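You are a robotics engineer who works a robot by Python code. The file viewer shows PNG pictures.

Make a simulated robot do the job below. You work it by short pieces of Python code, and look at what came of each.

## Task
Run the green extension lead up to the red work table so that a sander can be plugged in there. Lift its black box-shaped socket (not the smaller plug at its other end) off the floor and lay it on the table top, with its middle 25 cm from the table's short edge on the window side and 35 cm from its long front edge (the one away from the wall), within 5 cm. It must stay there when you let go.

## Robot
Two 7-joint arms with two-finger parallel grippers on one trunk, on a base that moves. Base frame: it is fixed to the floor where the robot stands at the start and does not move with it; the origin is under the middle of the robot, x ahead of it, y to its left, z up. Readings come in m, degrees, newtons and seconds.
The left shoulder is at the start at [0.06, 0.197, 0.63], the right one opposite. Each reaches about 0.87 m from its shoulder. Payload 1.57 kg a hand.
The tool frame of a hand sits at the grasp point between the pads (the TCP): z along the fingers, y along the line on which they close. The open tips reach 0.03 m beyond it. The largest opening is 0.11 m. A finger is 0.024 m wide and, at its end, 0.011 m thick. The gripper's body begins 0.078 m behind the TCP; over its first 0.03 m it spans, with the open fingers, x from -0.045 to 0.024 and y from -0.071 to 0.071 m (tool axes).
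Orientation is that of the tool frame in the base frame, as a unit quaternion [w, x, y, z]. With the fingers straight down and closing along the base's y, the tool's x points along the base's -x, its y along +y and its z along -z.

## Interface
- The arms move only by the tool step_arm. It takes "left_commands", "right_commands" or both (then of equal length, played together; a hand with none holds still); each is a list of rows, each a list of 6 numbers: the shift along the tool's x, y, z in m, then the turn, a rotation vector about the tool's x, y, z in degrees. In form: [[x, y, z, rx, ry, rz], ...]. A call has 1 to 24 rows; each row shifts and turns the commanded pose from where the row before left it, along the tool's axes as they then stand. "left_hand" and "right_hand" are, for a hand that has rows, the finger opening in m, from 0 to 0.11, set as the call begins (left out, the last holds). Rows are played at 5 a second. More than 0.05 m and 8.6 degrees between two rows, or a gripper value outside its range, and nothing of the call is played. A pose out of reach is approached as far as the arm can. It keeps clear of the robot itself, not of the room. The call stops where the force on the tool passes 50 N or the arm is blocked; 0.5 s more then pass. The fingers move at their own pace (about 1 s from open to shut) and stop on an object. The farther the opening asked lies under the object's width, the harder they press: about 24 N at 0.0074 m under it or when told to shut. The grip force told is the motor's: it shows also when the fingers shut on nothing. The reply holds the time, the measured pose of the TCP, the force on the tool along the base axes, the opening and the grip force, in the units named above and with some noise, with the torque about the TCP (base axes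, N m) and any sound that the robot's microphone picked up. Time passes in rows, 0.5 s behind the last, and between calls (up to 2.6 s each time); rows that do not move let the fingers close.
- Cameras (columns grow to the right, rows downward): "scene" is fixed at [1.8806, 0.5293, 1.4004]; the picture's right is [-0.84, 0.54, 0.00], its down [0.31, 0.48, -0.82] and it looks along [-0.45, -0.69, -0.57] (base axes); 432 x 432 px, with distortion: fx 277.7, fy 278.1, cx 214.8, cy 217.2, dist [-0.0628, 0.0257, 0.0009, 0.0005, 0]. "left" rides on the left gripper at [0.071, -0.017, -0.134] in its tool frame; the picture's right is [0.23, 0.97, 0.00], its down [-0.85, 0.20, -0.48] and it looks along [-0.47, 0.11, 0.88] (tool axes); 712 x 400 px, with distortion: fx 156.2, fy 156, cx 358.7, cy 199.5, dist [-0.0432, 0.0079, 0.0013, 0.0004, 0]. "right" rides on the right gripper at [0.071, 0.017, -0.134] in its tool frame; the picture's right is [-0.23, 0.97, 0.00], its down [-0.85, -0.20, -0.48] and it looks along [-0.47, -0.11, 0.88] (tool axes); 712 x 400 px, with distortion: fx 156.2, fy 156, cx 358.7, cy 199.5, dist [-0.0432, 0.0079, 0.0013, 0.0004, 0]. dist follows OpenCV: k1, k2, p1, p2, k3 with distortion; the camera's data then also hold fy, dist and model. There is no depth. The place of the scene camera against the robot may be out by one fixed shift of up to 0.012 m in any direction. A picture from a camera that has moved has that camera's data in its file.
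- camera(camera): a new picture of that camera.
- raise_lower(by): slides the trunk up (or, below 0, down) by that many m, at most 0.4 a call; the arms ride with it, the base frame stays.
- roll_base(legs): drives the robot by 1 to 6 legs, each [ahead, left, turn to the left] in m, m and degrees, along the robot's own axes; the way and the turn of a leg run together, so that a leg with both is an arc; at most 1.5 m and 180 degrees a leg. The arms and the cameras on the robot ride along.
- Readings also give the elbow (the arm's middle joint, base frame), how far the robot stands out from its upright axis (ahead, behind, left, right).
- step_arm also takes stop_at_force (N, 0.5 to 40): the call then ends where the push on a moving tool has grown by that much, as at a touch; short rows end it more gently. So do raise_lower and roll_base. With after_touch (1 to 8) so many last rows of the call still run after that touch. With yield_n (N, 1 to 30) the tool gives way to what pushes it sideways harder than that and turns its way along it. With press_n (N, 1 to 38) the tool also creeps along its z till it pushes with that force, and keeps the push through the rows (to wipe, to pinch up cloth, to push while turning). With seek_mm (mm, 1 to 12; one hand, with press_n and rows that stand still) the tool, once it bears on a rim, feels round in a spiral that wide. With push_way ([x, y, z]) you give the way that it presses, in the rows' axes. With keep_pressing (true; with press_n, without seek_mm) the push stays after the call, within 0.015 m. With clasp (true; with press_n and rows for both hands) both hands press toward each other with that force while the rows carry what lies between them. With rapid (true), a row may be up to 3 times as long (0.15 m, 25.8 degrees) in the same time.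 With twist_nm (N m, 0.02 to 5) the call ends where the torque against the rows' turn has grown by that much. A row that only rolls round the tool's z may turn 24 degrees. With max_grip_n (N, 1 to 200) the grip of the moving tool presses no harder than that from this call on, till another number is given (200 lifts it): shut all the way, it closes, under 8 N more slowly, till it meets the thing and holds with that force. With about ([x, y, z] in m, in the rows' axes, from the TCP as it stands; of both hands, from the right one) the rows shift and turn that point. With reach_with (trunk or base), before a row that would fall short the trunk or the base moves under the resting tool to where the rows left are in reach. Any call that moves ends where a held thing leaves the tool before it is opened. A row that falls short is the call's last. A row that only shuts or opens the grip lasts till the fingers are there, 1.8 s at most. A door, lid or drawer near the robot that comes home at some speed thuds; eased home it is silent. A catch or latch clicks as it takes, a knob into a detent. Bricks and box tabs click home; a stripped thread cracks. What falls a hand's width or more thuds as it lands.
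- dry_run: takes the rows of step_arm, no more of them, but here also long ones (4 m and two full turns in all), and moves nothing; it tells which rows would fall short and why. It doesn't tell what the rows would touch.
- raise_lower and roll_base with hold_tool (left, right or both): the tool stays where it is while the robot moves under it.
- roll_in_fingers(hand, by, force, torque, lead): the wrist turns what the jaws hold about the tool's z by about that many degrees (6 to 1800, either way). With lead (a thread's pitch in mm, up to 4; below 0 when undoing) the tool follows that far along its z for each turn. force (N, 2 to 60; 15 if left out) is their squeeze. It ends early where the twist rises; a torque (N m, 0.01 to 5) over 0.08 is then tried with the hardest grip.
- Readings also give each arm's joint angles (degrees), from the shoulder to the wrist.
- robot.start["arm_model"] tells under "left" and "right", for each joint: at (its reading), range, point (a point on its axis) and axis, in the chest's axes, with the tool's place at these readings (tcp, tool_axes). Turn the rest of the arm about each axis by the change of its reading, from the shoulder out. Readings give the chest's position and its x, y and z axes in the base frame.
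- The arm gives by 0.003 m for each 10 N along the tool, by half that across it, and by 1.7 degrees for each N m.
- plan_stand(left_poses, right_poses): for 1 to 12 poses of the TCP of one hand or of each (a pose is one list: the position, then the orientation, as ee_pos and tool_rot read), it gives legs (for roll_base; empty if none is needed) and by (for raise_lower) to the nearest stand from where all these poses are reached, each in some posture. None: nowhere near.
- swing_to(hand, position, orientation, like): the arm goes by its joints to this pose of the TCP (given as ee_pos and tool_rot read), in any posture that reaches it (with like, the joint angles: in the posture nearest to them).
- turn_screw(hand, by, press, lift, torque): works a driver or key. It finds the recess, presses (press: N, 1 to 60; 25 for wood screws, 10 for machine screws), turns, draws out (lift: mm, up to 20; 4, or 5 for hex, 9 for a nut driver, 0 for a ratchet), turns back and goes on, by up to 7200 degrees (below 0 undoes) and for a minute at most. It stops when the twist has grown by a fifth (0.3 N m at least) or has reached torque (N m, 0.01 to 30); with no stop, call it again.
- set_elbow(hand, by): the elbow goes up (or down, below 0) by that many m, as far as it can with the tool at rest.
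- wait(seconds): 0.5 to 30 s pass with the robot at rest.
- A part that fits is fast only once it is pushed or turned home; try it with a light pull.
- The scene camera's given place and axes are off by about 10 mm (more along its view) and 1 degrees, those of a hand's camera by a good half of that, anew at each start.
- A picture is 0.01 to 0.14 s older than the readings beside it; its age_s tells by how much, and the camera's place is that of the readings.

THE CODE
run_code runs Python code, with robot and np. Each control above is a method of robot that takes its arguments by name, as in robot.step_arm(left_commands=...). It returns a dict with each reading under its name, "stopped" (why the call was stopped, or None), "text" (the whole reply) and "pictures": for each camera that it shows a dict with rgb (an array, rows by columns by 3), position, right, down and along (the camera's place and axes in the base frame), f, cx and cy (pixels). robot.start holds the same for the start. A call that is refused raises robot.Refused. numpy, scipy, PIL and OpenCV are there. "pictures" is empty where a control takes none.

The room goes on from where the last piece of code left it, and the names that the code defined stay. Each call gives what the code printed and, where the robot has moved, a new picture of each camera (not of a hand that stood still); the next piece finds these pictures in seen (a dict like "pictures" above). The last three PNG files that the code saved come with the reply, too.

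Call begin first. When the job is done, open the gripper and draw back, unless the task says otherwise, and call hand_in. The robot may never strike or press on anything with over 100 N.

Request:
begin()

```text
The code runs in /workdir/runs/start0.
t: 0.0
left_ee_pos: [0.5572, 0.1726, 0.2166]
left_tool_rot: [-0.001, 0.0, 1.0, 0.0]
left_force: [-0.3, 0.0, 0.0]
left_moment: [0.0, 0.01, -0.04]
left_finger_gap: 0.1101
left_grip_force: 0.0
left_joint angles: [-3.2, 69.3, -0.6, 78.8, 1.0, 31.7, 2.2]
left_elbow: [0.3643, 0.1833, 0.7066]
right_ee_pos: [0.4238, -0.1493, 0.2084]
right_tool_rot: [0.0, 0.001, 1.0, 0.0]
right_force: [-0.7, -0.5, -0.3]
right_moment: [-0.03, 0.01, 0.03]
right_finger_gap: 0.11
right_grip_force: 0.0
right_joint angles: [-9.5, 60.3, -2.2, 111.7, 13.5, 8.2, -5.0]
right_elbow: [0.3443, -0.1536, 0.7528]
trunk travel left (down, up): [-0.125, 0.865]
robot x, y, heading: [0.0029, -0.0012, 0.2]
stands out: [0.602, 0.324, 0.3, 0.301]
chest position: [0.0029, -0.0004, 0.6294]
chest axes: [[1.0, 0.0, -0.0029], [0.0, 1.0, -0.0001], [0.0029, 0.0001, 1.0]]
at 0 s; pictures: scene, right, left
```

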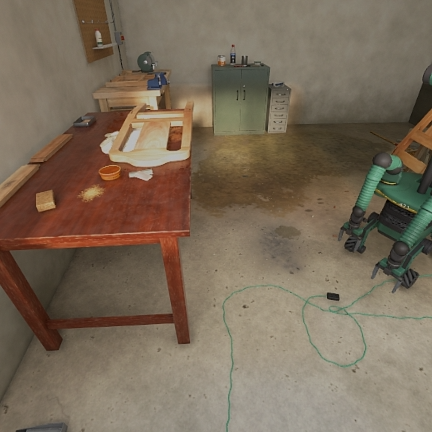

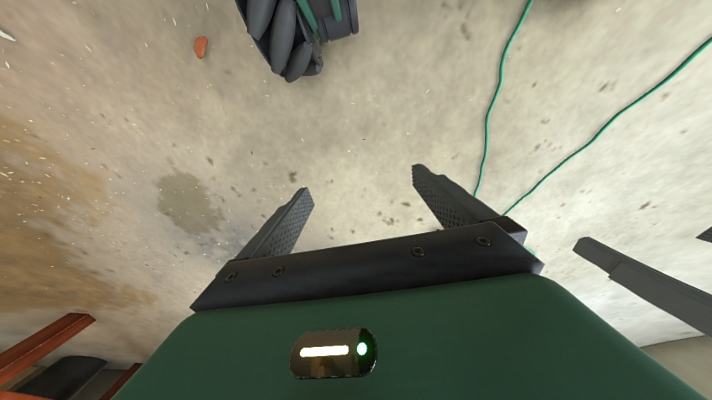

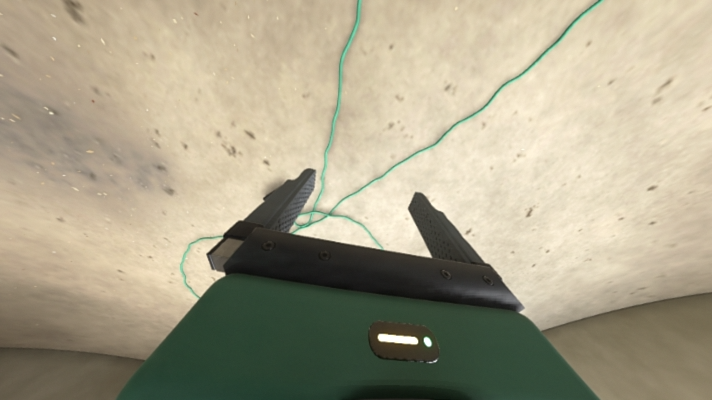

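```python
from PIL import Image
import cv2
print(robot.start.keys())
for k,v in robot.start.items():
    if k not in('pictures',): print(k, v)
P=robot.start['pictures']
for c in P:
    print(c,{k:v for k,v in P[c].items() if k!='rgb'})
im=Image.fromarray(P['scene']['rgb']); im.resize((1296,1296),Image.LANCZOS).save('s.png')
```

```text
dict_keys(['stopped', 'text', 't', 'left_ee_pos', 'left_tool_rot', 'left_force', 'left_moment', 'left_finger_gap', 'left_grip_force', 'left_joint angles', 'left_elbow', 'right_ee_pos', 'right_tool_rot', 'right_force', 'right_moment', 'right_finger_gap', 'right_grip_force', 'right_joint angles', 'right_elbow', 'trunk travel left (down, up)', 'robot x, y, heading', 'stands out', 'chest position', 'chest axes', 'pictures', 'arm_model'])
stopped None
text t: 0.0
left_ee_pos: [0.5572, 0.1726, 0.2166]
left_tool_rot: [-0.001, 0.0, 1.0, 0.0]
left_force: [-0.3, 0.0, 0.0]
left_moment: [0.0, 0.01, -0.04]
left_finger_gap: 0.1101
left_grip_force: 0.0
left_joint angles: [-3.2, 69.3, -0.6, 78.8, 1.0, 31.7, 2.2]
left_elbow: [0.3643, 0.1833, 0.7066]
right_ee_pos: [0.4238, -0.1493, 0.2084]
right_tool_rot: [0.0, 0.001, 1.0, 0.0]
right_force: [-0.7, -0.5, -0.3]
right_moment: [-0.03, 0.01, 0.03]
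right_finger_gap: 0.11
right_grip_force: 0.0
right_joint angles: [-9.5, 60.3, -2.2, 111.7, 13.5, 8.2, -5.0]
right_elbow: [0.3443, -0.1536, 0.7528]
trunk travel left (down, up): [-0.125, 0.865]
robot x, y, heading: [0.0029, -0.0012, 0.2]
stands out: [0.602, 0.324, 0.3, 0.301]
chest position: [0.0029, -0.0004, 0.6294]
chest axes: [[1.0, 0.0, -0.0029], [0.0, 1.0, -0.0001], [0.0029, 0.0001, 1.0]]
t 0.0
left_ee_pos [0.5572, 0.1726, 0.2166]
left_tool_rot [-0.001, 0.0, 1.0, 0.0]
left_force [-0.3, 0.0, 0.0]
left_moment [0.0, 0.01, -0.04]
left_finger_gap 0.1101
left_grip_force 0.0
left_joint angles [-3.2, 69.3, -0.6, 78.8, 1.0, 31.7, 2.2]
left_elbow [0.3643, 0.1833, 0.7066]
right_ee_pos [0.4238, -0.1493, 0.2084]
right_tool_rot [0.0, 0.001, 1.0, 0.0]
right_force [-0.7, -0.5, -0.3]
right_moment [-0.03, 0.01, 0.03]
right_finger_gap 0.11
right_grip_force 0.0
right_joint angles [-9.5, 60.3, -2.2, 111.7, 13.5, 8.2, -5.0]
right_elbow [0.3443, -0.1536, 0.7528]
trunk travel left (down, up) [-0.125, 0.865]
robot x, y, heading [0.0029, -0.0012, 0.2]
stands out [0.602, 0.324, 0.3, 0.301]
chest position [0.0029, -0.0004, 0.6294]
chest axes [[1.0, 0.0, -0.0029], [0.0, 1.0, -0.0001], [0.0029, 0.0001, 1.0]]
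arm_model {'left': {'at': [-3.2, 69.34, -0.55, 78.85, 0.97, 31.71, 2.18], 'range': [[-129.0, 129.0], [-18.0, 155.0], [-147.0, 147.0], [2.0, 147.0], [-164.0, 164.0], [-115.0, 115.0], [-172.0, 172.0]], 'point': [[0.0585, 0.1971, -0.0988], [0.0582, 0.1971, 0.0012], [0.1451, 0.1922, 0.0343], [0.3607, 0.1805, 0.0784], [0.4431, 0.1768, 0.0132], [0.5545, 0.1726, -0.1652], [0.5548, 0.1726, -0.2352]], 'axis': [[-0.0029, -0.0001, 1.0], [0.0558, 0.9984, 0.0003], [-0.9332, 0.0523, -0.3555], [0.0524, 0.9986, 0.0093], [-0.5293, 0.0199, 0.8482], [0.038, 0.9993, 0.0003], [-0.0047, -0.0001, 1.0]], 'slides': [False, False, False, False, False, False, False], 'tcp': [0.5556, 0.1726, -0.4082], 'tool_axes': [[-1.0, -0.0001, -0.0047], [-0.0001, 1.0, 0.0001], [0.0047, 0.0001, -1.0]]}, 'right': {'at': [-9.48, 60.3, -2.19, 111.67, 13.49, 8.16, -4.95], 'range': [[-129.0, 129.0], [-18.0, 155.0], [-147.0, 147.0], [2.0, 147.0], [-164.0, 164.0], [-115.0, 115.0], [-172.0, 172.0]], 'point': [[0.0585, -0.1973, -0.0989], [0.0582, -0.1973, 0.0011], [0.1379, -0.184, 0.0475], [0.3415, -0.1513, 0.125], [0.3907, -0.1472, 0.0322], [0.4214, -0.1497, -0.176], [0.4218, -0.1497, -0.246]], 'axis': [[0.0029, 0.0001, -1.0], [-0.1647, 0.9863, -0.0003], [0.8553, 0.143, 0.4979], [-0.1458, 0.9887, -0.0335], [0.1461, -0.012, -0.9892], [0.0865, 0.9963, 0.0007], [0.0048, 0.0003, -1.0]], 'slides': [False, False, False, False, False, False, False], 'tcp': [0.4226, -0.1497, -0.419], 'tool_axes': [[-1.0, 0.0001, -0.0048], [0.0001, 1.0, 0.0003], [0.0048, 0.0003, -1.0]]}}
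scene {'position': array([1.8806, 0.5293, 1.4004]), 'right': array([-0.8395,  0.5433,  0.    ]), 'down': array([ 0.3089,  0.4774, -0.8226]), 'along': array([-0.4469, -0.6906, -0.5687]), 'f': 277.7, 'cx': 214.8, 'cy': 217.2, 'fy': 278.1, 'dist': array([-0.0628,  0.0257,  0.0009,  0.0005,  0.    ]), 'model': 'radial', 'age_s': 0.037}
right {'position': array([ 0.3531, -0.1328,  0.3414]), 'right': array([ 2.265e-01,  9.740e-01, -7.000e-04]), 'down': array([ 0.8556, -0.1987,  0.478 ]), 'along': array([ 0.4654, -0.1089, -0.8783]), 'f': 156.2, 'cx': 358.7, 'cy': 199.5, 'fy': 156.0, 'dist': array([-0.0432,  0.0079,  0.0013,  0.0004,  0.    ]), 'model': 'radial', 'age_s': 0.041}
left {'position': array([0.4857, 0.1558, 0.351 ]), 'right': array([-2.277e-01,  9.737e-01, -5.000e-04]), 'down': array([0.856 , 0.2005, 0.4766]), 'along': array([ 0.4641,  0.1081, -0.8792]), 'f': 156.2, 'cx': 358.7, 'cy': 199.5, 'fy': 156.0, 'dist': array([-0.0432,  0.0079,  0.0013,  0.0004,  0.    ]), 'model': 'radial', 'age_s': 0.027}
at 0 s; pictures: s.png
```

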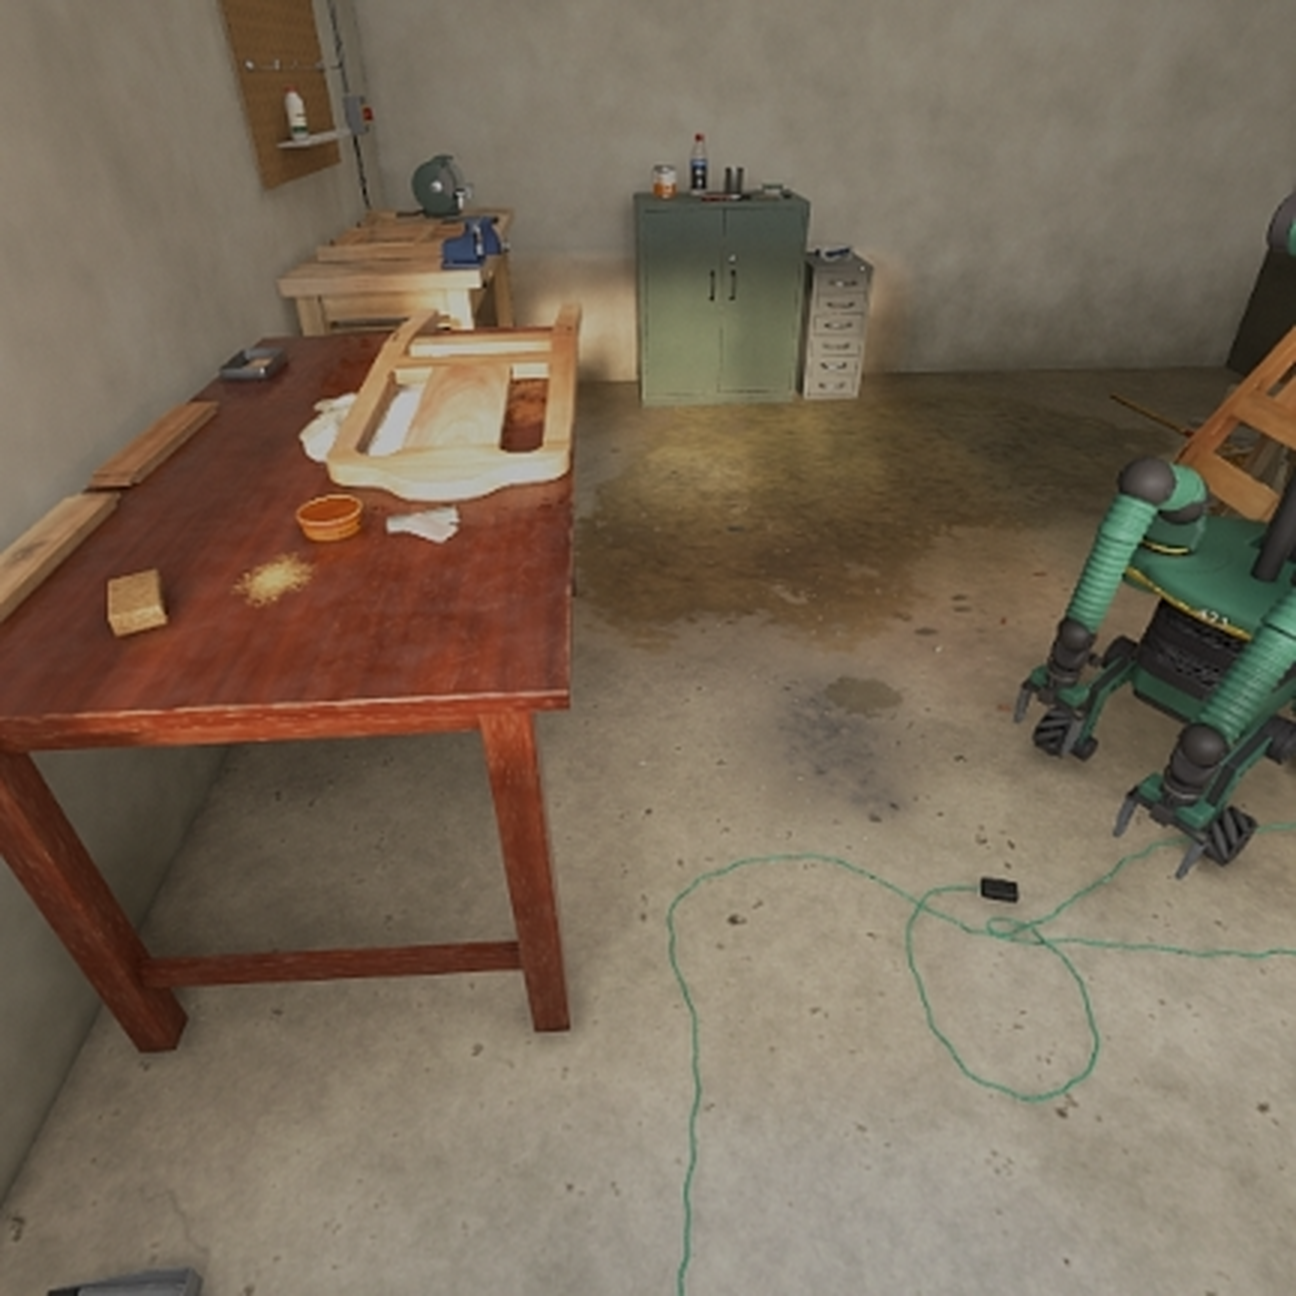

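```python
from scipy.spatial.transform import Rotation as Rot
def K_(p): return np.array([[p['f'],0,p['cx']],[0,p['fy'],p['cy']],[0,0,1.]])
def Rm(p): return np.array([p['right'],p['down'],p['along']],float)
def ray(p,u,v):
    x=cv2.undistortPointsIter(np.array([[[u,v]]],float),K_(p),np.array(p['dist'],float),None,None,(cv2.TERM_CRITERIA_COUNT|cv2.TERM_CRITERIA_EPS,100,1e-9))[0,0]
    d=Rm(p).T@np.array([x[0],x[1],1.]); return d/np.linalg.norm(d)
def bp(p,u,v,z=0):
    d=ray(p,u,v); o=np.array(p['position'],float); return o+d*(z-o[2])/d[2]
def proj(p,X):
    X=np.atleast_2d(np.array(X,float)); c=(X-np.array(p['position']))@Rm(p).T
    uv,_=cv2.projectPoints(c,np.zeros(3),np.zeros(3),K_(p),np.array(p['dist'],float)); return uv[:,0]
def tri(obs):
    A=np.zeros((3,3));b=np.zeros(3)
    for p,u,v in obs:
        d=ray(p,u,v);M=np.eye(3)-np.outer(d,d);A+=M;b+=M@np.array(p['position'])
    return np.linalg.solve(A,b)
def crop(p,box,s,name):
    Image.fromarray(p['rgb']).crop(box).resize((int((box[2]-box[0])*s),int((box[3]-box[1])*s)),Image.BICUBIC).save(name)
np.set_printoptions(precision=4,suppress=True)
S=P['scene']
def s3(u,v,z=0): return bp(S,(u+.5)/3-.5,(v+.5)/3-.5,z)
print('box',s3(999,889,0.015))
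for n,(u,v) in dict(leg=(569,1030),legb=(535,1030),leg2=(175,1048),leg2b=(140,1051),wall1=(0,1220),wall2=(220,770)).items(): print(n,s3(u,v))
for z in (0.7,0.75,0.8,0.85):
    print(z,s3(569,692,z),s3(0,717,z),s3(577,328,z),s3(265,337,z))
for uv in [(683,1290),(697,1080),(672,920),(800,856),(920,905),(975,930),(1296,952),(1180,843),(1296,826),(1030,1100),(910,950),(1097,1040),(975,888)]:
    print(uv,s3(*uv))
crop(S,(280,260,400,380),8,'a.png')
```

```text
box [ 0.6422 -0.021   0.015 ]
leg [ 1.5434 -0.2452  0.    ]
legb [ 1.595  -0.2781  0.    ]
leg2 [ 2.1566 -0.5889  0.    ]
leg2b [ 2.2113 -0.6162  0.    ]
wall1 [ 2.4259 -0.4351  0.    ]
wall2 [ 1.9482 -1.3168  0.    ]
0.7 [ 1.4711 -0.2983  0.7   ] [ 2.1554 -0.6723  0.7   ] [ 0.4563 -2.1084  0.7   ] [ 1.3924 -2.6244  0.7   ]
0.75 [ 1.5003 -0.2392  0.75  ] [ 2.1357 -0.5865  0.75  ] [ 0.5579 -1.9201  0.75  ] [ 1.4272 -2.3992  0.75  ]
0.8 [ 1.5295 -0.1801  0.8   ] [ 2.1161 -0.5008  0.8   ] [ 0.6596 -1.7318  0.8   ] [ 1.4621 -2.1741  0.8   ]
0.85 [ 1.5588 -0.1211  0.85  ] [ 2.0965 -0.415   0.85  ] [ 0.7613 -1.5435  0.85  ] [ 1.4969 -1.949   0.85  ]
(683, 1290) [1.6003 0.194  0.    ]
(697, 1080) [ 1.4039 -0.0451  0.    ]
(672, 920) [ 1.252 -0.343  0.   ]
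(800, 856) [ 0.921  -0.3295  0.    ]
(920, 905) [ 0.8012 -0.0917  0.    ]
(975, 930) [0.7556 0.0133 0.    ]
(1296, 952) [0.2613 0.4076 0.    ]
(1180, 843) [0.1751 0.1198 0.    ]
(1296, 826) [-0.1068  0.2445  0.    ]
(1030, 1100) [0.9553 0.294  0.    ]
(910, 950) [ 0.901 -0.027  0.   ]
(1097, 1040) [0.7626 0.2935 0.    ]
(975, 888) [ 0.6695 -0.0573  0.    ]
at 0 s; pictures: a.png
```

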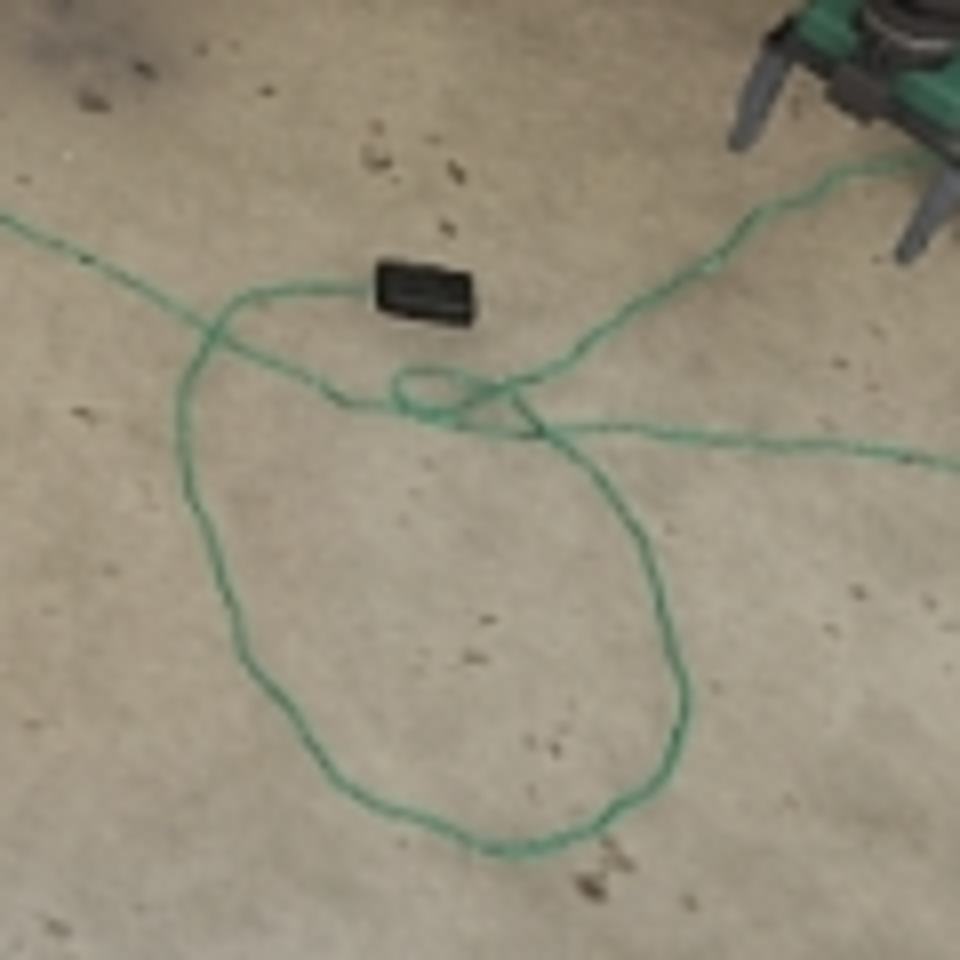

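```python
last=dict(robot.start)
def upd(r):
    global last
    for k,v in r.items():
        if k!='pictures': last[k]=v
    return r
def q2R(q): return Rot.from_quat([q[1],q[2],q[3],q[0]]).as_matrix()
def R2q(R):
    q=Rot.from_matrix(R).as_quat(); return [q[3],q[0],q[1],q[2]]
def pose(h): return np.array(last[h+'_ee_pos']),q2R(last[h+'_tool_rot'])
def rows_to(p0,R0,p1,R1,dl=0.03,da=7):
    rv=Rot.from_matrix(R0.T@R1).as_rotvec()
    n=int(max(1,np.ceil(np.linalg.norm(p1-p0)/dl),np.ceil(np.degrees(np.linalg.norm(rv))/da)))
    rows=[];R=R0.copy()
    for i in range(n):
        rows.append([float(x) for x in list(R.T@((p1-p0)/n))+list(np.degrees(rv/n))])
        R=R@Rot.from_rotvec(rv/n).as_matrix()
    return rows
def brief(r=None):
    r=r or last
    for k in ['t','stopped','left_ee_pos','left_tool_rot','left_force','left_finger_gap','right_ee_pos','right_tool_rot','right_force','right_finger_gap','robot x, y, heading','trunk travel left (down, up)']:
        print(k,r.get(k),end=' | ')
    print()
def move(h,p=None,R=None,dl=0.03,da=7,grip=None,**kw):
    p0,R0=pose(h)
    p=p0 if p is None else np.array(p,float); R=R0 if R is None else R
    rows=rows_to(p0,R0,p,R,dl,da)
    for i in range(0,len(rows),24):
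        a={h+'_commands':rows[i:i+24]}
        if grip is not None: a[h+'_hand']=grip
        r=upd(robot.step_arm(**a,**kw))
        if r['stopped']: print('STOP',r['stopped']);break
    return r
def cam(c): return robot.camera(camera=c)['pictures'][c]
r=upd(robot.raise_lower(by=0.4)); print(r['text'])
```

```text
t: 5.4
left_ee_pos: [0.5581, 0.1719, 0.615]
left_tool_rot: [-0.001, 0.0, 1.0, 0.0]
left_force: [-0.7, -1.0, -0.5]
left_moment: [0.0, -0.03, -0.01]
left_finger_gap: 0.1101
left_grip_force: 0.1
left_joint angles: [-3.3, 69.3, -0.7, 78.9, 1.3, 31.8, 2.0]
left_elbow: [0.3624, 0.1805, 1.1055]
right_ee_pos: [0.4246, -0.1491, 0.6056]
right_tool_rot: [0.0, 0.001, 1.0, 0.0]
right_force: [0.2, -0.3, 0.0]
right_moment: [-0.02, 0.0, 0.01]
right_finger_gap: 0.11
right_grip_force: 0.0
right_joint angles: [-9.6, 60.2, -2.2, 111.9, 13.9, 8.1, -5.2]
right_elbow: [0.3404, -0.1511, 1.1507]
trunk travel left (down, up): [-0.525, 0.465]
robot x, y, heading: [0.0029, -0.0012, 0.2]
stands out: [0.603, 0.324, 0.3, 0.301]
chest position: [0.0028, 0.0001, 1.0273]
chest axes: [[1.0, 0.0, -0.0029], [0.0, 1.0, -0.0001], [0.0029, 0.0001, 1.0]]
at 5 s; pictures: scene, right, left
```

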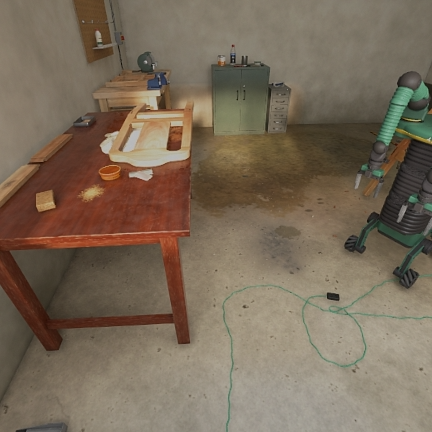

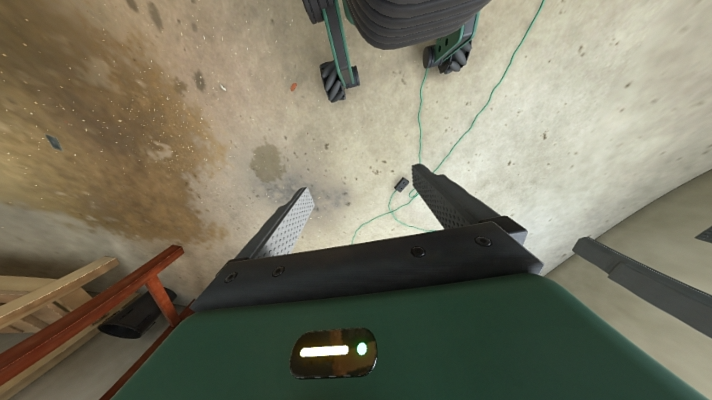

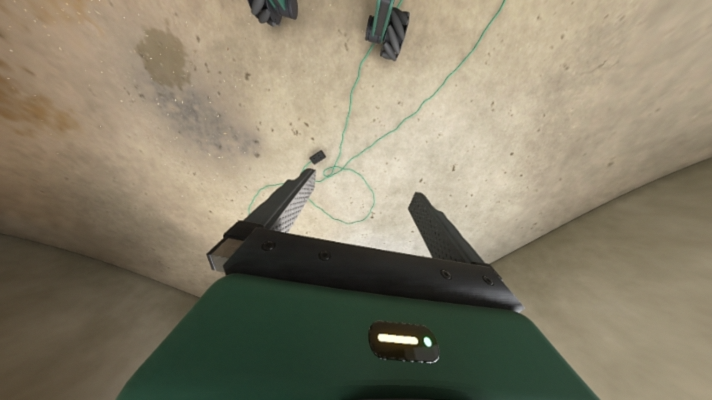

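```python
Rd=np.array([[-1,0,0],[0,1,0],[0,0,-1.]])
def Rz(a): return Rot.from_euler('z',a,degrees=True).as_matrix()
def Ry(a): return Rot.from_euler('y',a,degrees=True).as_matrix()
def Rx(a): return Rot.from_euler('x',a,degrees=True).as_matrix()
def up(p,name,s=2):
    Image.fromarray(p['rgb'][::-1,::-1]).resize((712*s,400*s),Image.BICUBIC).save(name)
r=move('left',[0.55,0.3,0.85],Rz(30)@Ry(-65)@Rd); brief(r)
L1=cam('left'); up(L1,'l1.png')
r=move('right',[0.5,-0.25,0.85],Rz(-10)@Ry(-65)@Rd); brief(r)
R1=cam('right'); up(R1,'r1.png')
```

```text
t 8.6 | stopped None | left_ee_pos [0.5487, 0.3005, 0.8514] | left_tool_rot [0.52, -0.219, 0.814, 0.137] | left_force [-0.5, -0.5, -0.8] | left_finger_gap 0.1101 | right_ee_pos [0.4243, -0.1503, 0.6074] | right_tool_rot [0.0, 0.001, 1.0, 0.0] | right_force [0.8, 0.7, 0.8] | right_finger_gap 0.11 | robot x, y, heading [0.0029, -0.0012, 0.2] | trunk travel left (down, up) [-0.525, 0.465] | 
t 11.3 | stopped None | left_ee_pos [0.5487, 0.3002, 0.8515] | left_tool_rot [0.52, -0.218, 0.814, 0.137] | left_force [-0.1, 0.0, 0.1] | left_finger_gap 0.1101 | right_ee_pos [0.4882, -0.2336, 0.8094] | right_tool_rot [0.451, 0.061, 0.89, -0.039] | right_force [-0.1, -0.1, 0.1] | right_finger_gap 0.11 | robot x, y, heading [0.0029, -0.0012, 0.2] | trunk travel left (down, up) [-0.525, 0.465] |
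at 11 s; pictures: scene, right, left, l1.png, r1.png
```

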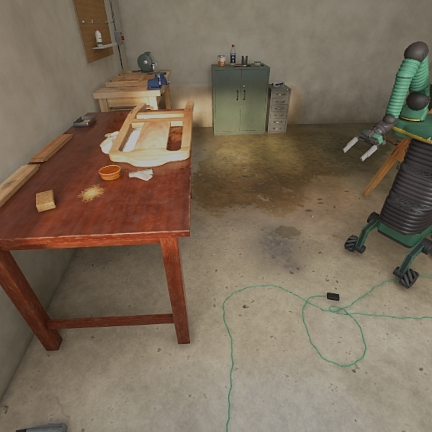

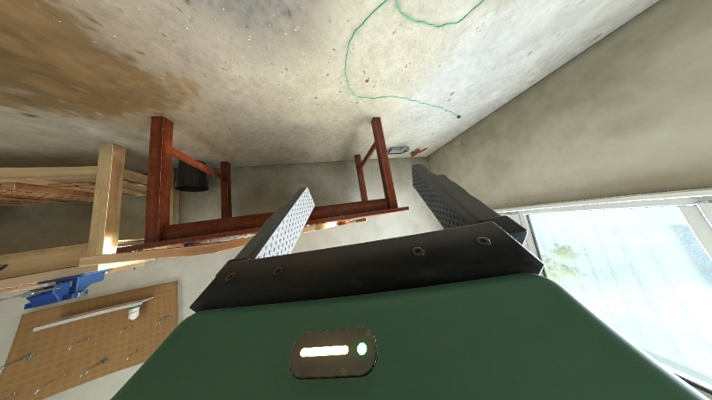

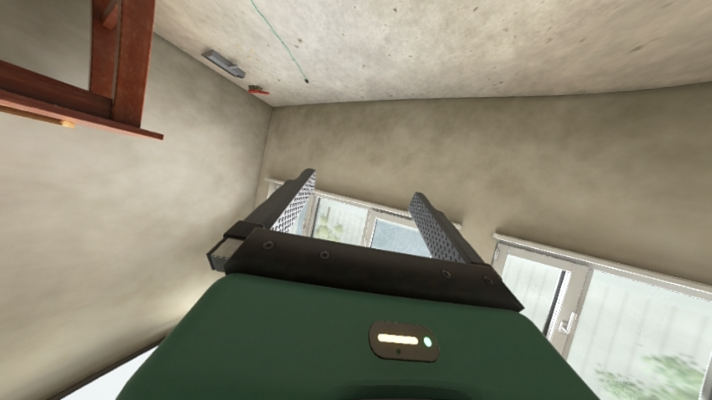

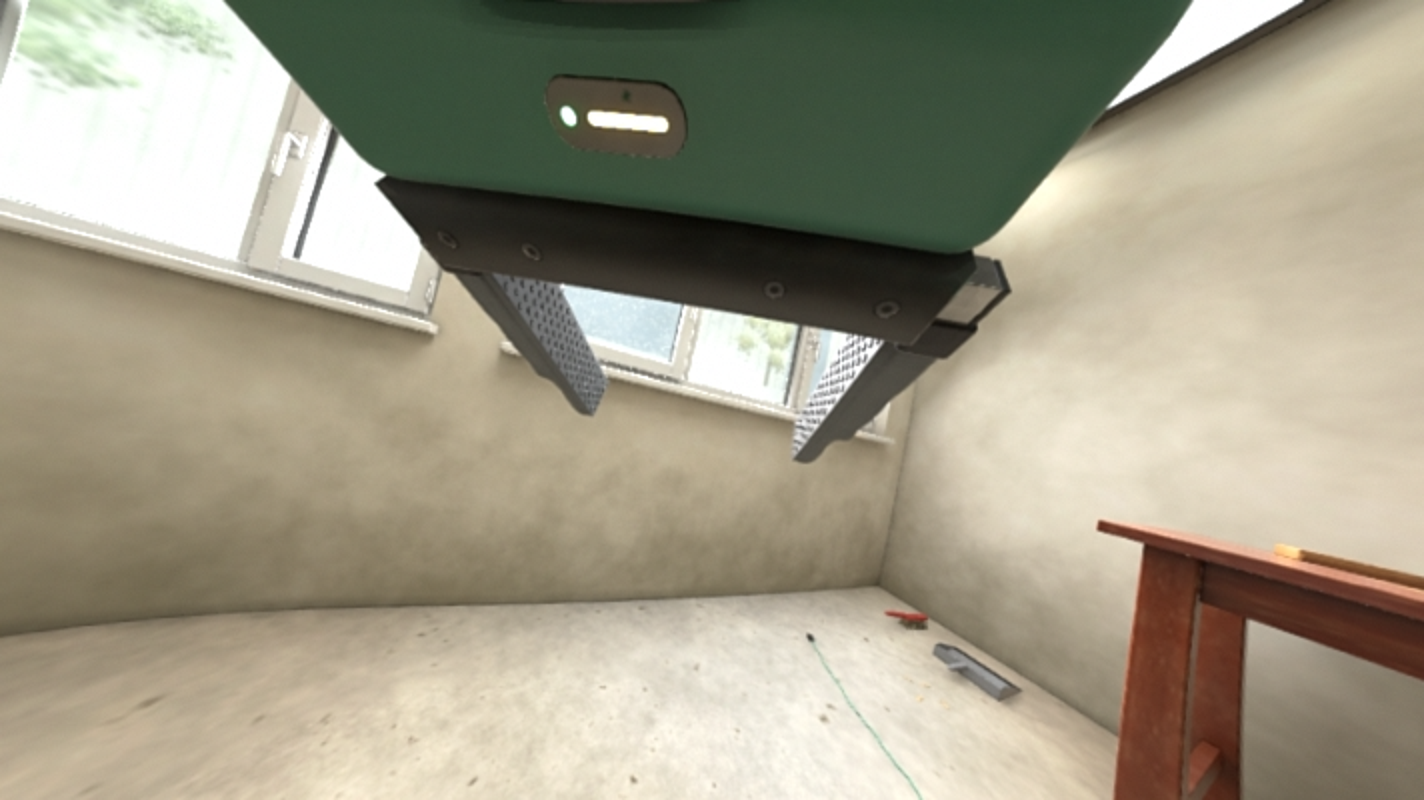

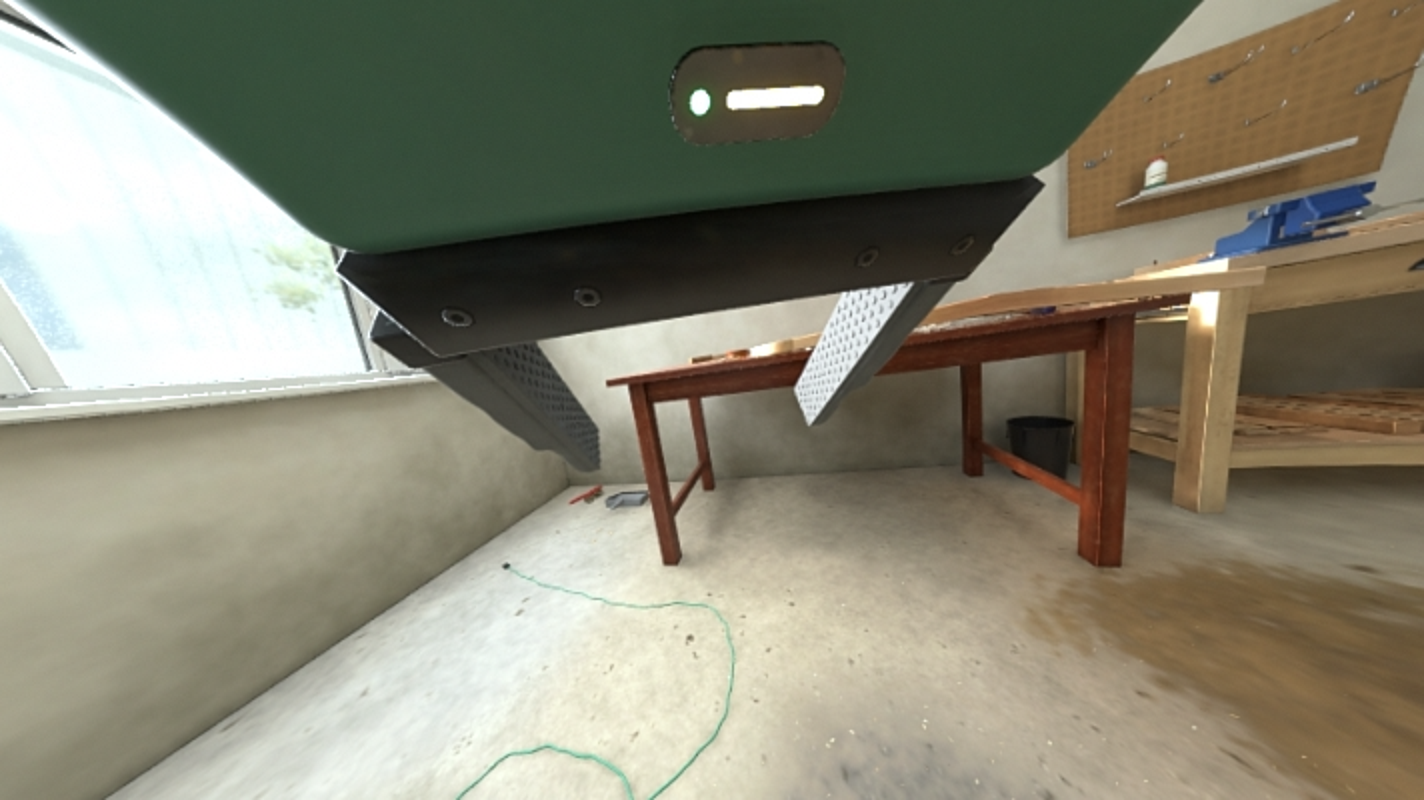

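```python
r=move('left',[0.3,0.55,0.65],Rz(45)@Ry(0)@Rd); brief(r)
L2=cam('left'); up(L2,'l1.png')
r=move('left',[-0.1,0.6,0.65],Rz(95)@Ry(0)@Rd); brief(r)
L3=cam('left'); up(L3,'l2.png')
```

```text
t 14.7 | stopped None | left_ee_pos [0.2984, 0.5501, 0.652] | left_tool_rot [-0.003, -0.384, 0.923, -0.001] | left_force [-0.4, -0.6, -0.2] | left_finger_gap 0.1101 | right_ee_pos [0.4876, -0.2321, 0.8101] | right_tool_rot [0.451, 0.061, 0.89, -0.039] | right_force [-0.4, 0.1, 0.2] | right_finger_gap 0.11 | robot x, y, heading [0.0029, -0.0013, 0.2] | trunk travel left (down, up) [-0.525, 0.465] | 
t 18.1 | stopped None | left_ee_pos [-0.0991, 0.6017, 0.649] | left_tool_rot [-0.001, 0.738, -0.675, -0.001] | left_force [0.4, 0.1, -1.1] | left_finger_gap 0.1101 | right_ee_pos [0.4873, -0.2316, 0.8104] | right_tool_rot [0.452, 0.061, 0.889, -0.04] | right_force [0.1, 0.4, 0.4] | right_finger_gap 0.11 | robot x, y, heading [0.0029, -0.0012, 0.2] | trunk travel left (down, up) [-0.525, 0.465] |
at 18 s; pictures: scene, left, l1.png, l2.png
```

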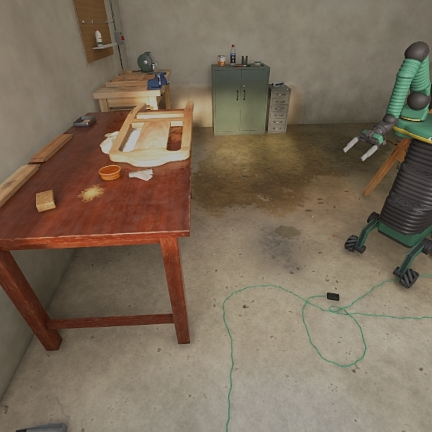

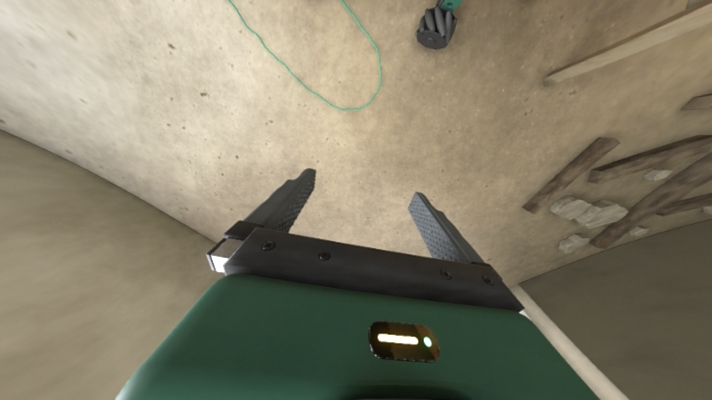

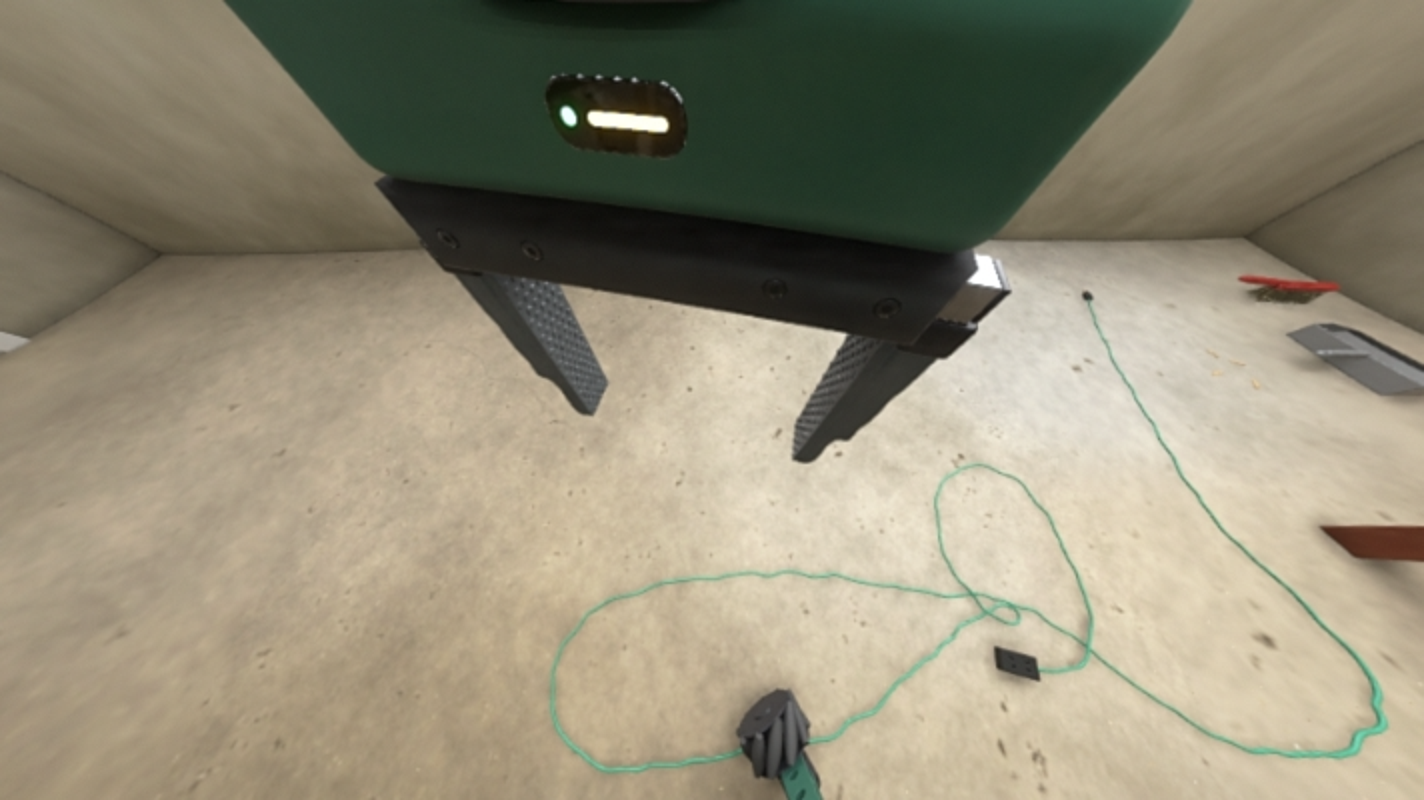

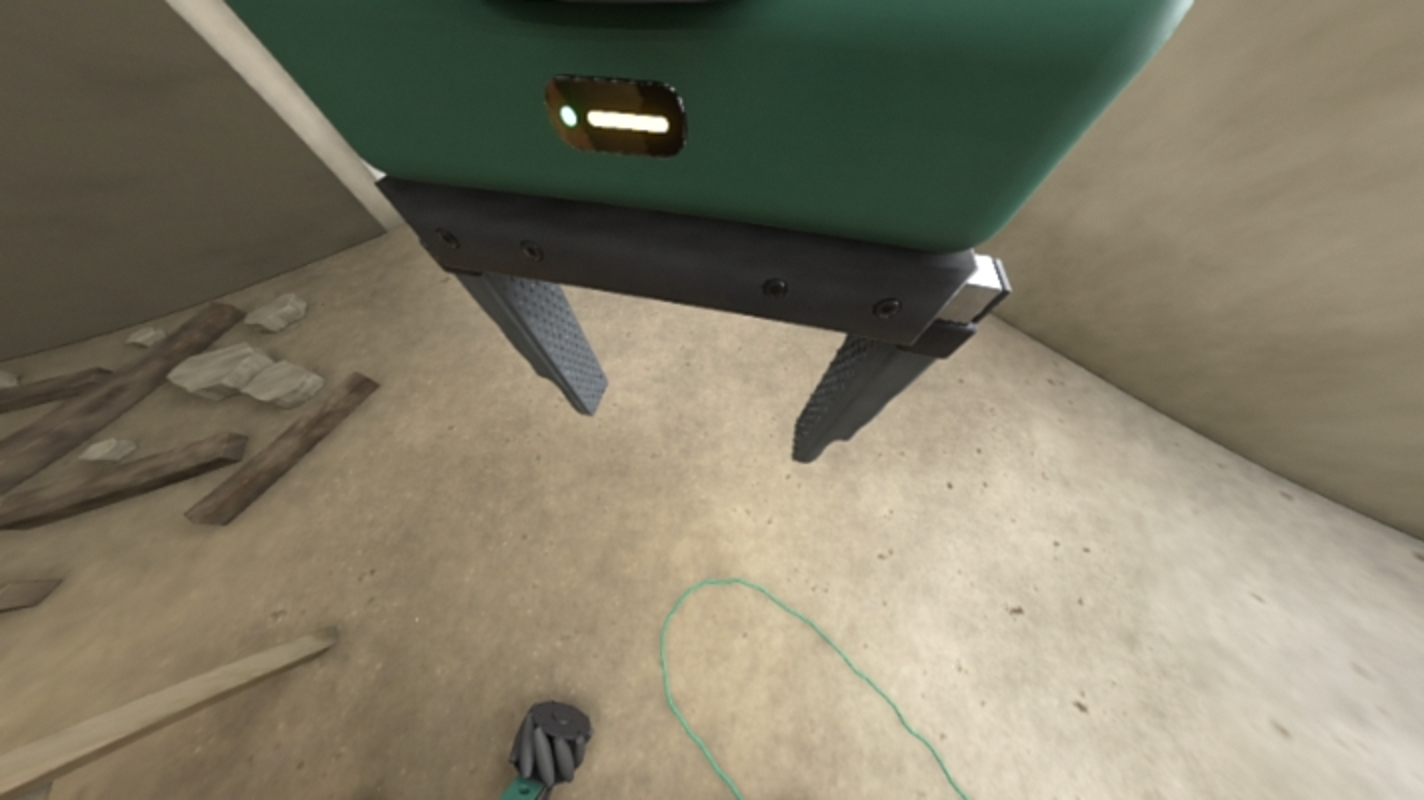

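```python
def ortho(p,x0,x1,y0,y1,z=0,res=0.002,grid=0.25):
    xs=np.arange(x0,x1,res); ys=np.arange(y1,y0,-res)
    X,Y=np.meshgrid(xs,ys); W=np.stack([X,Y,np.full_like(X,z)],-1)
    c=(W-np.array(p['position']))@Rm(p).T
    zz=np.maximum(c[...,2],1e-3); x=c[...,0]/zz;y=c[...,1]/zz;r2=x*x+y*y
    k1,k2,p1,p2,k3=p['dist']; f=1+k1*r2+k2*r2*r2
    u=p['f']*(x*f+2*p1*x*y+p2*(r2+2*x*x))+p['cx']; v=p['fy']*(y*f+p1*(r2+2*y*y)+2*p2*x*y)+p['cy']
    u[c[...,2]<0.01]=-10
    im=cv2.remap(np.ascontiguousarray(p['rgb']),u.astype(np.float32),v.astype(np.float32),cv2.INTER_CUBIC)
    if grid:
        for gx in np.arange(np.ceil(x0/grid)*grid,x1,grid):
            for gy in np.arange(np.ceil(y0/grid)*grid,y1,grid):
                cv2.drawMarker(im,(int((gx-x0)/res),int((y1-gy)/res)),(255,0,0),cv2.MARKER_CROSS,7,1)
            cv2.putText(im,'%.2f'%gx,(int((gx-x0)/res)-15,12),0,0.4,(255,255,0),1)
        for gy in np.arange(np.ceil(y0/grid)*grid,y1,grid):
            cv2.putText(im,'%.2f'%gy,(0,int((y1-gy)/res)+4),0,0.4,(255,255,0),1)
    return im
def sv(im,n): Image.fromarray(im).save(n)
sv(ortho(L2,-0.5,2.3,-0.8,1.1),'a.png')
sv(ortho(seen['scene'],-0.5,2.3,-0.8,1.1),'b.png')
```

```text
at 18 s; pictures: a.png, b.png
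```

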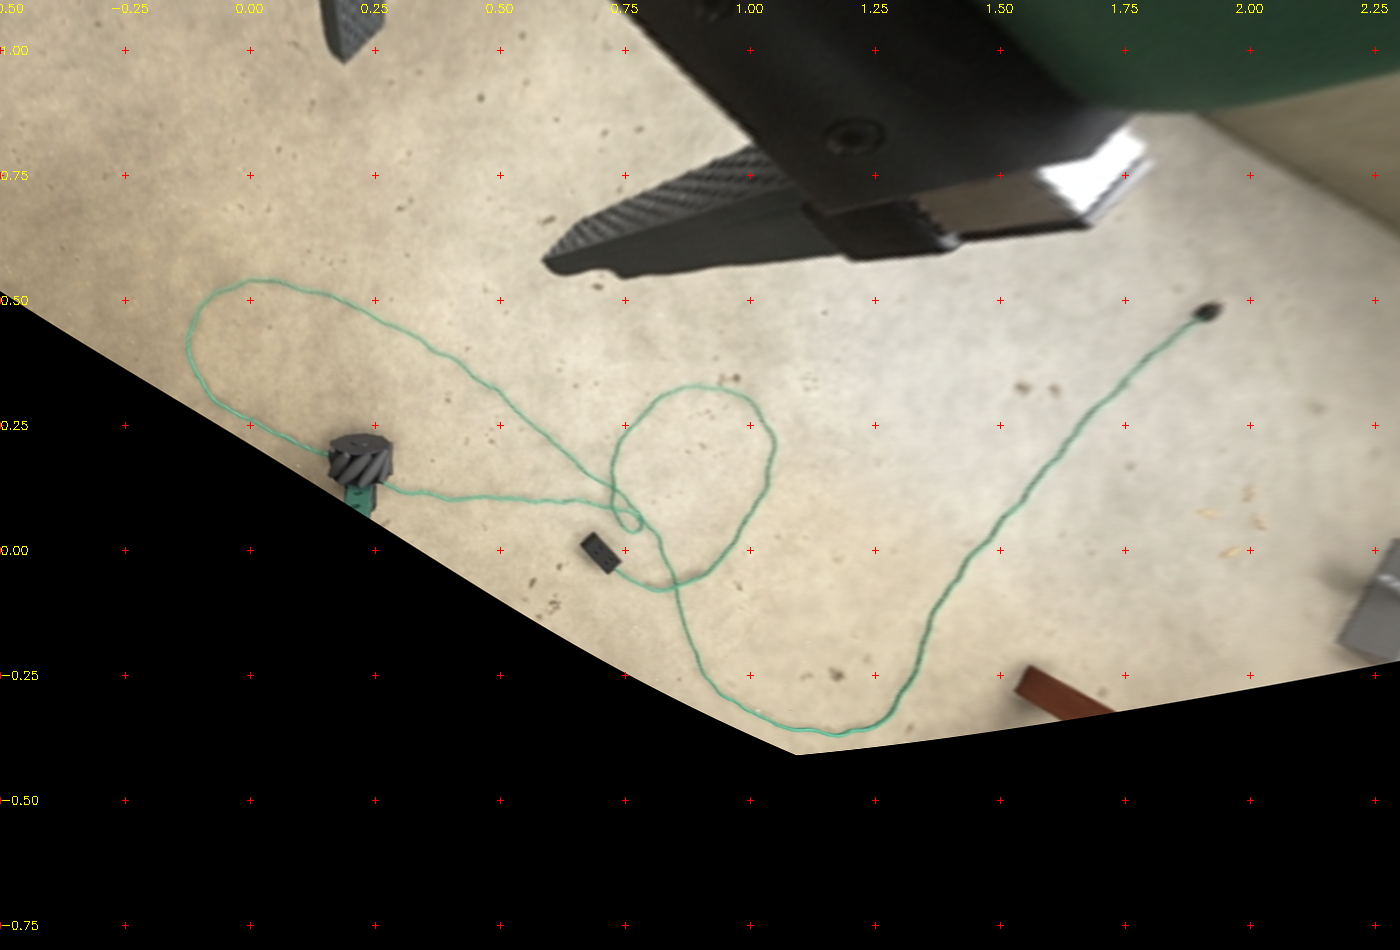

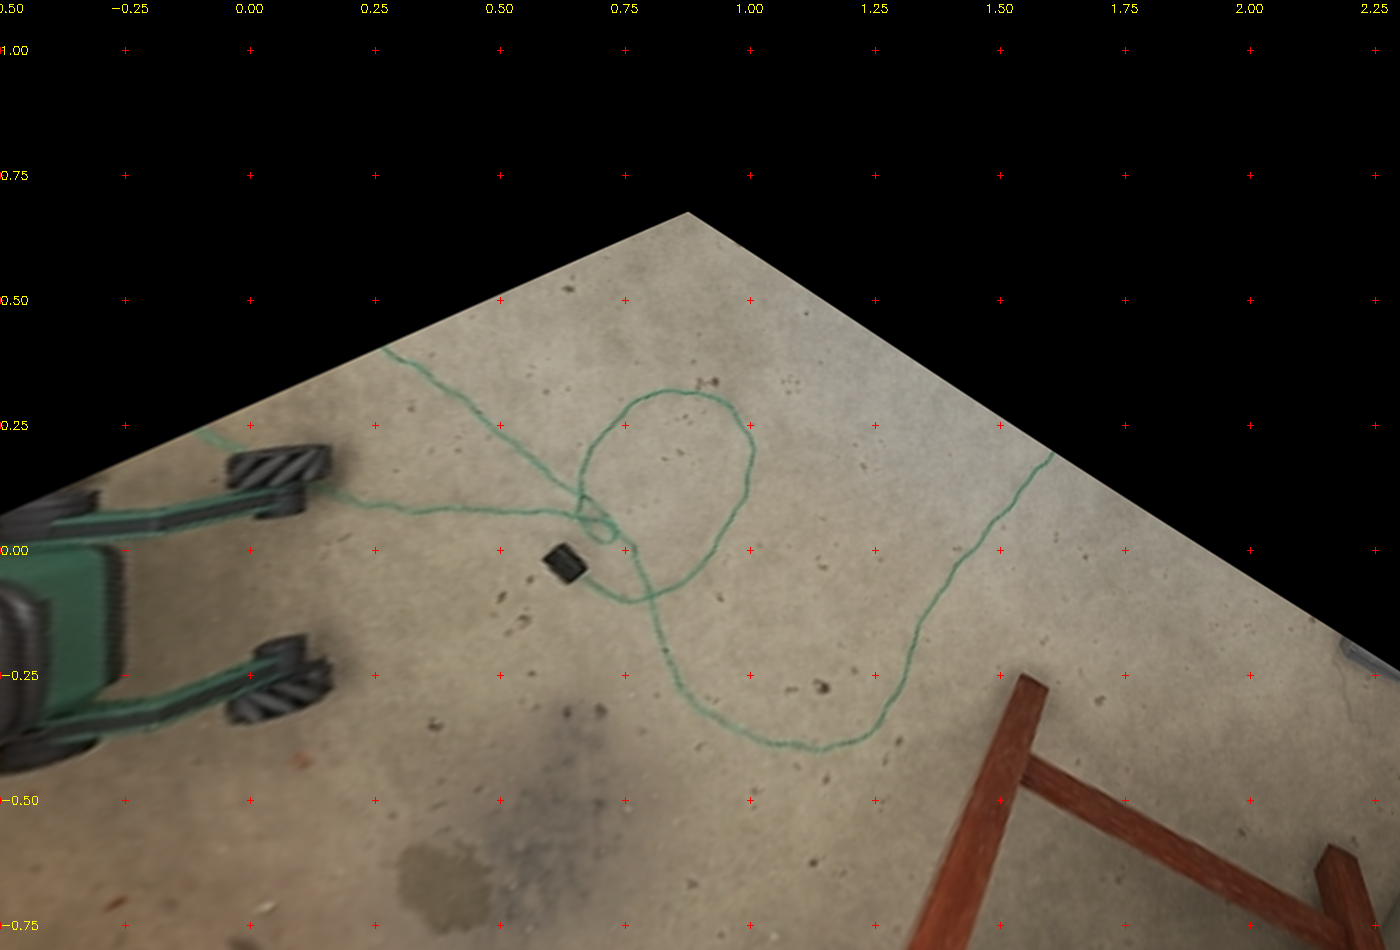

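```python
r=move('right',[0.36,-0.3,0.75],Rd); brief(r)
r=move('left',[0.3,0.55,0.65],Rz(45)@Rd)
r=move('left',[0.6,0.15,0.62],Ry(-15)@Rd); brief(r)
r=upd(robot.raise_lower(by=-0.35)); brief(r)
L4=cam('left'); up(L4,'l1.png')
sv(ortho(L4,0.4,1.2,-0.3,0.4,res=0.0007,grid=0.1),'a.png')
```

```text
t 20.3 | stopped None | left_ee_pos [-0.0991, 0.6019, 0.6488] | left_tool_rot [-0.001, 0.738, -0.675, -0.001] | left_force [0.0, 0.0, 0.5] | left_finger_gap 0.1101 | right_ee_pos [0.3603, -0.2981, 0.7499] | right_tool_rot [-0.001, 0.0, 1.0, 0.0] | right_force [0.1, -0.1, -0.1] | right_finger_gap 0.11 | robot x, y, heading [0.0029, -0.0012, 0.2] | trunk travel left (down, up) [-0.525, 0.465] | 
t 28.2 | stopped None | left_ee_pos [0.5993, 0.1488, 0.6206] | left_tool_rot [0.132, -0.001, 0.991, 0.001] | left_force [0.9, 0.7, -1.0] | left_finger_gap 0.1101 | right_ee_pos [0.3609, -0.3008, 0.7488] | right_tool_rot [-0.001, 0.0, 1.0, 0.0] | right_force [0.3, 0.0, -0.4] | right_finger_gap 0.11 | robot x, y, heading [0.0029, -0.0012, 0.2] | trunk travel left (down, up) [-0.525, 0.465] | 
t 33.0 | stopped None | left_ee_pos [0.5982, 0.1493, 0.2721] | left_tool_rot [0.132, -0.001, 0.991, 0.001] | left_force [-0.5, 0.2, 0.2] | left_finger_gap 0.1101 | right_ee_pos [0.3608, -0.3002, 0.3998] | right_tool_rot [-0.001, 0.0, 1.0, 0.0] | right_force [0.5, -0.9, -0.1] | right_finger_gap 0.11 | robot x, y, heading [0.0029, -0.0012, 0.2] | trunk travel left (down, up) [-0.175, 0.815] |
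at 33 s; pictures: scene, right, left, l1.png, a.png
```

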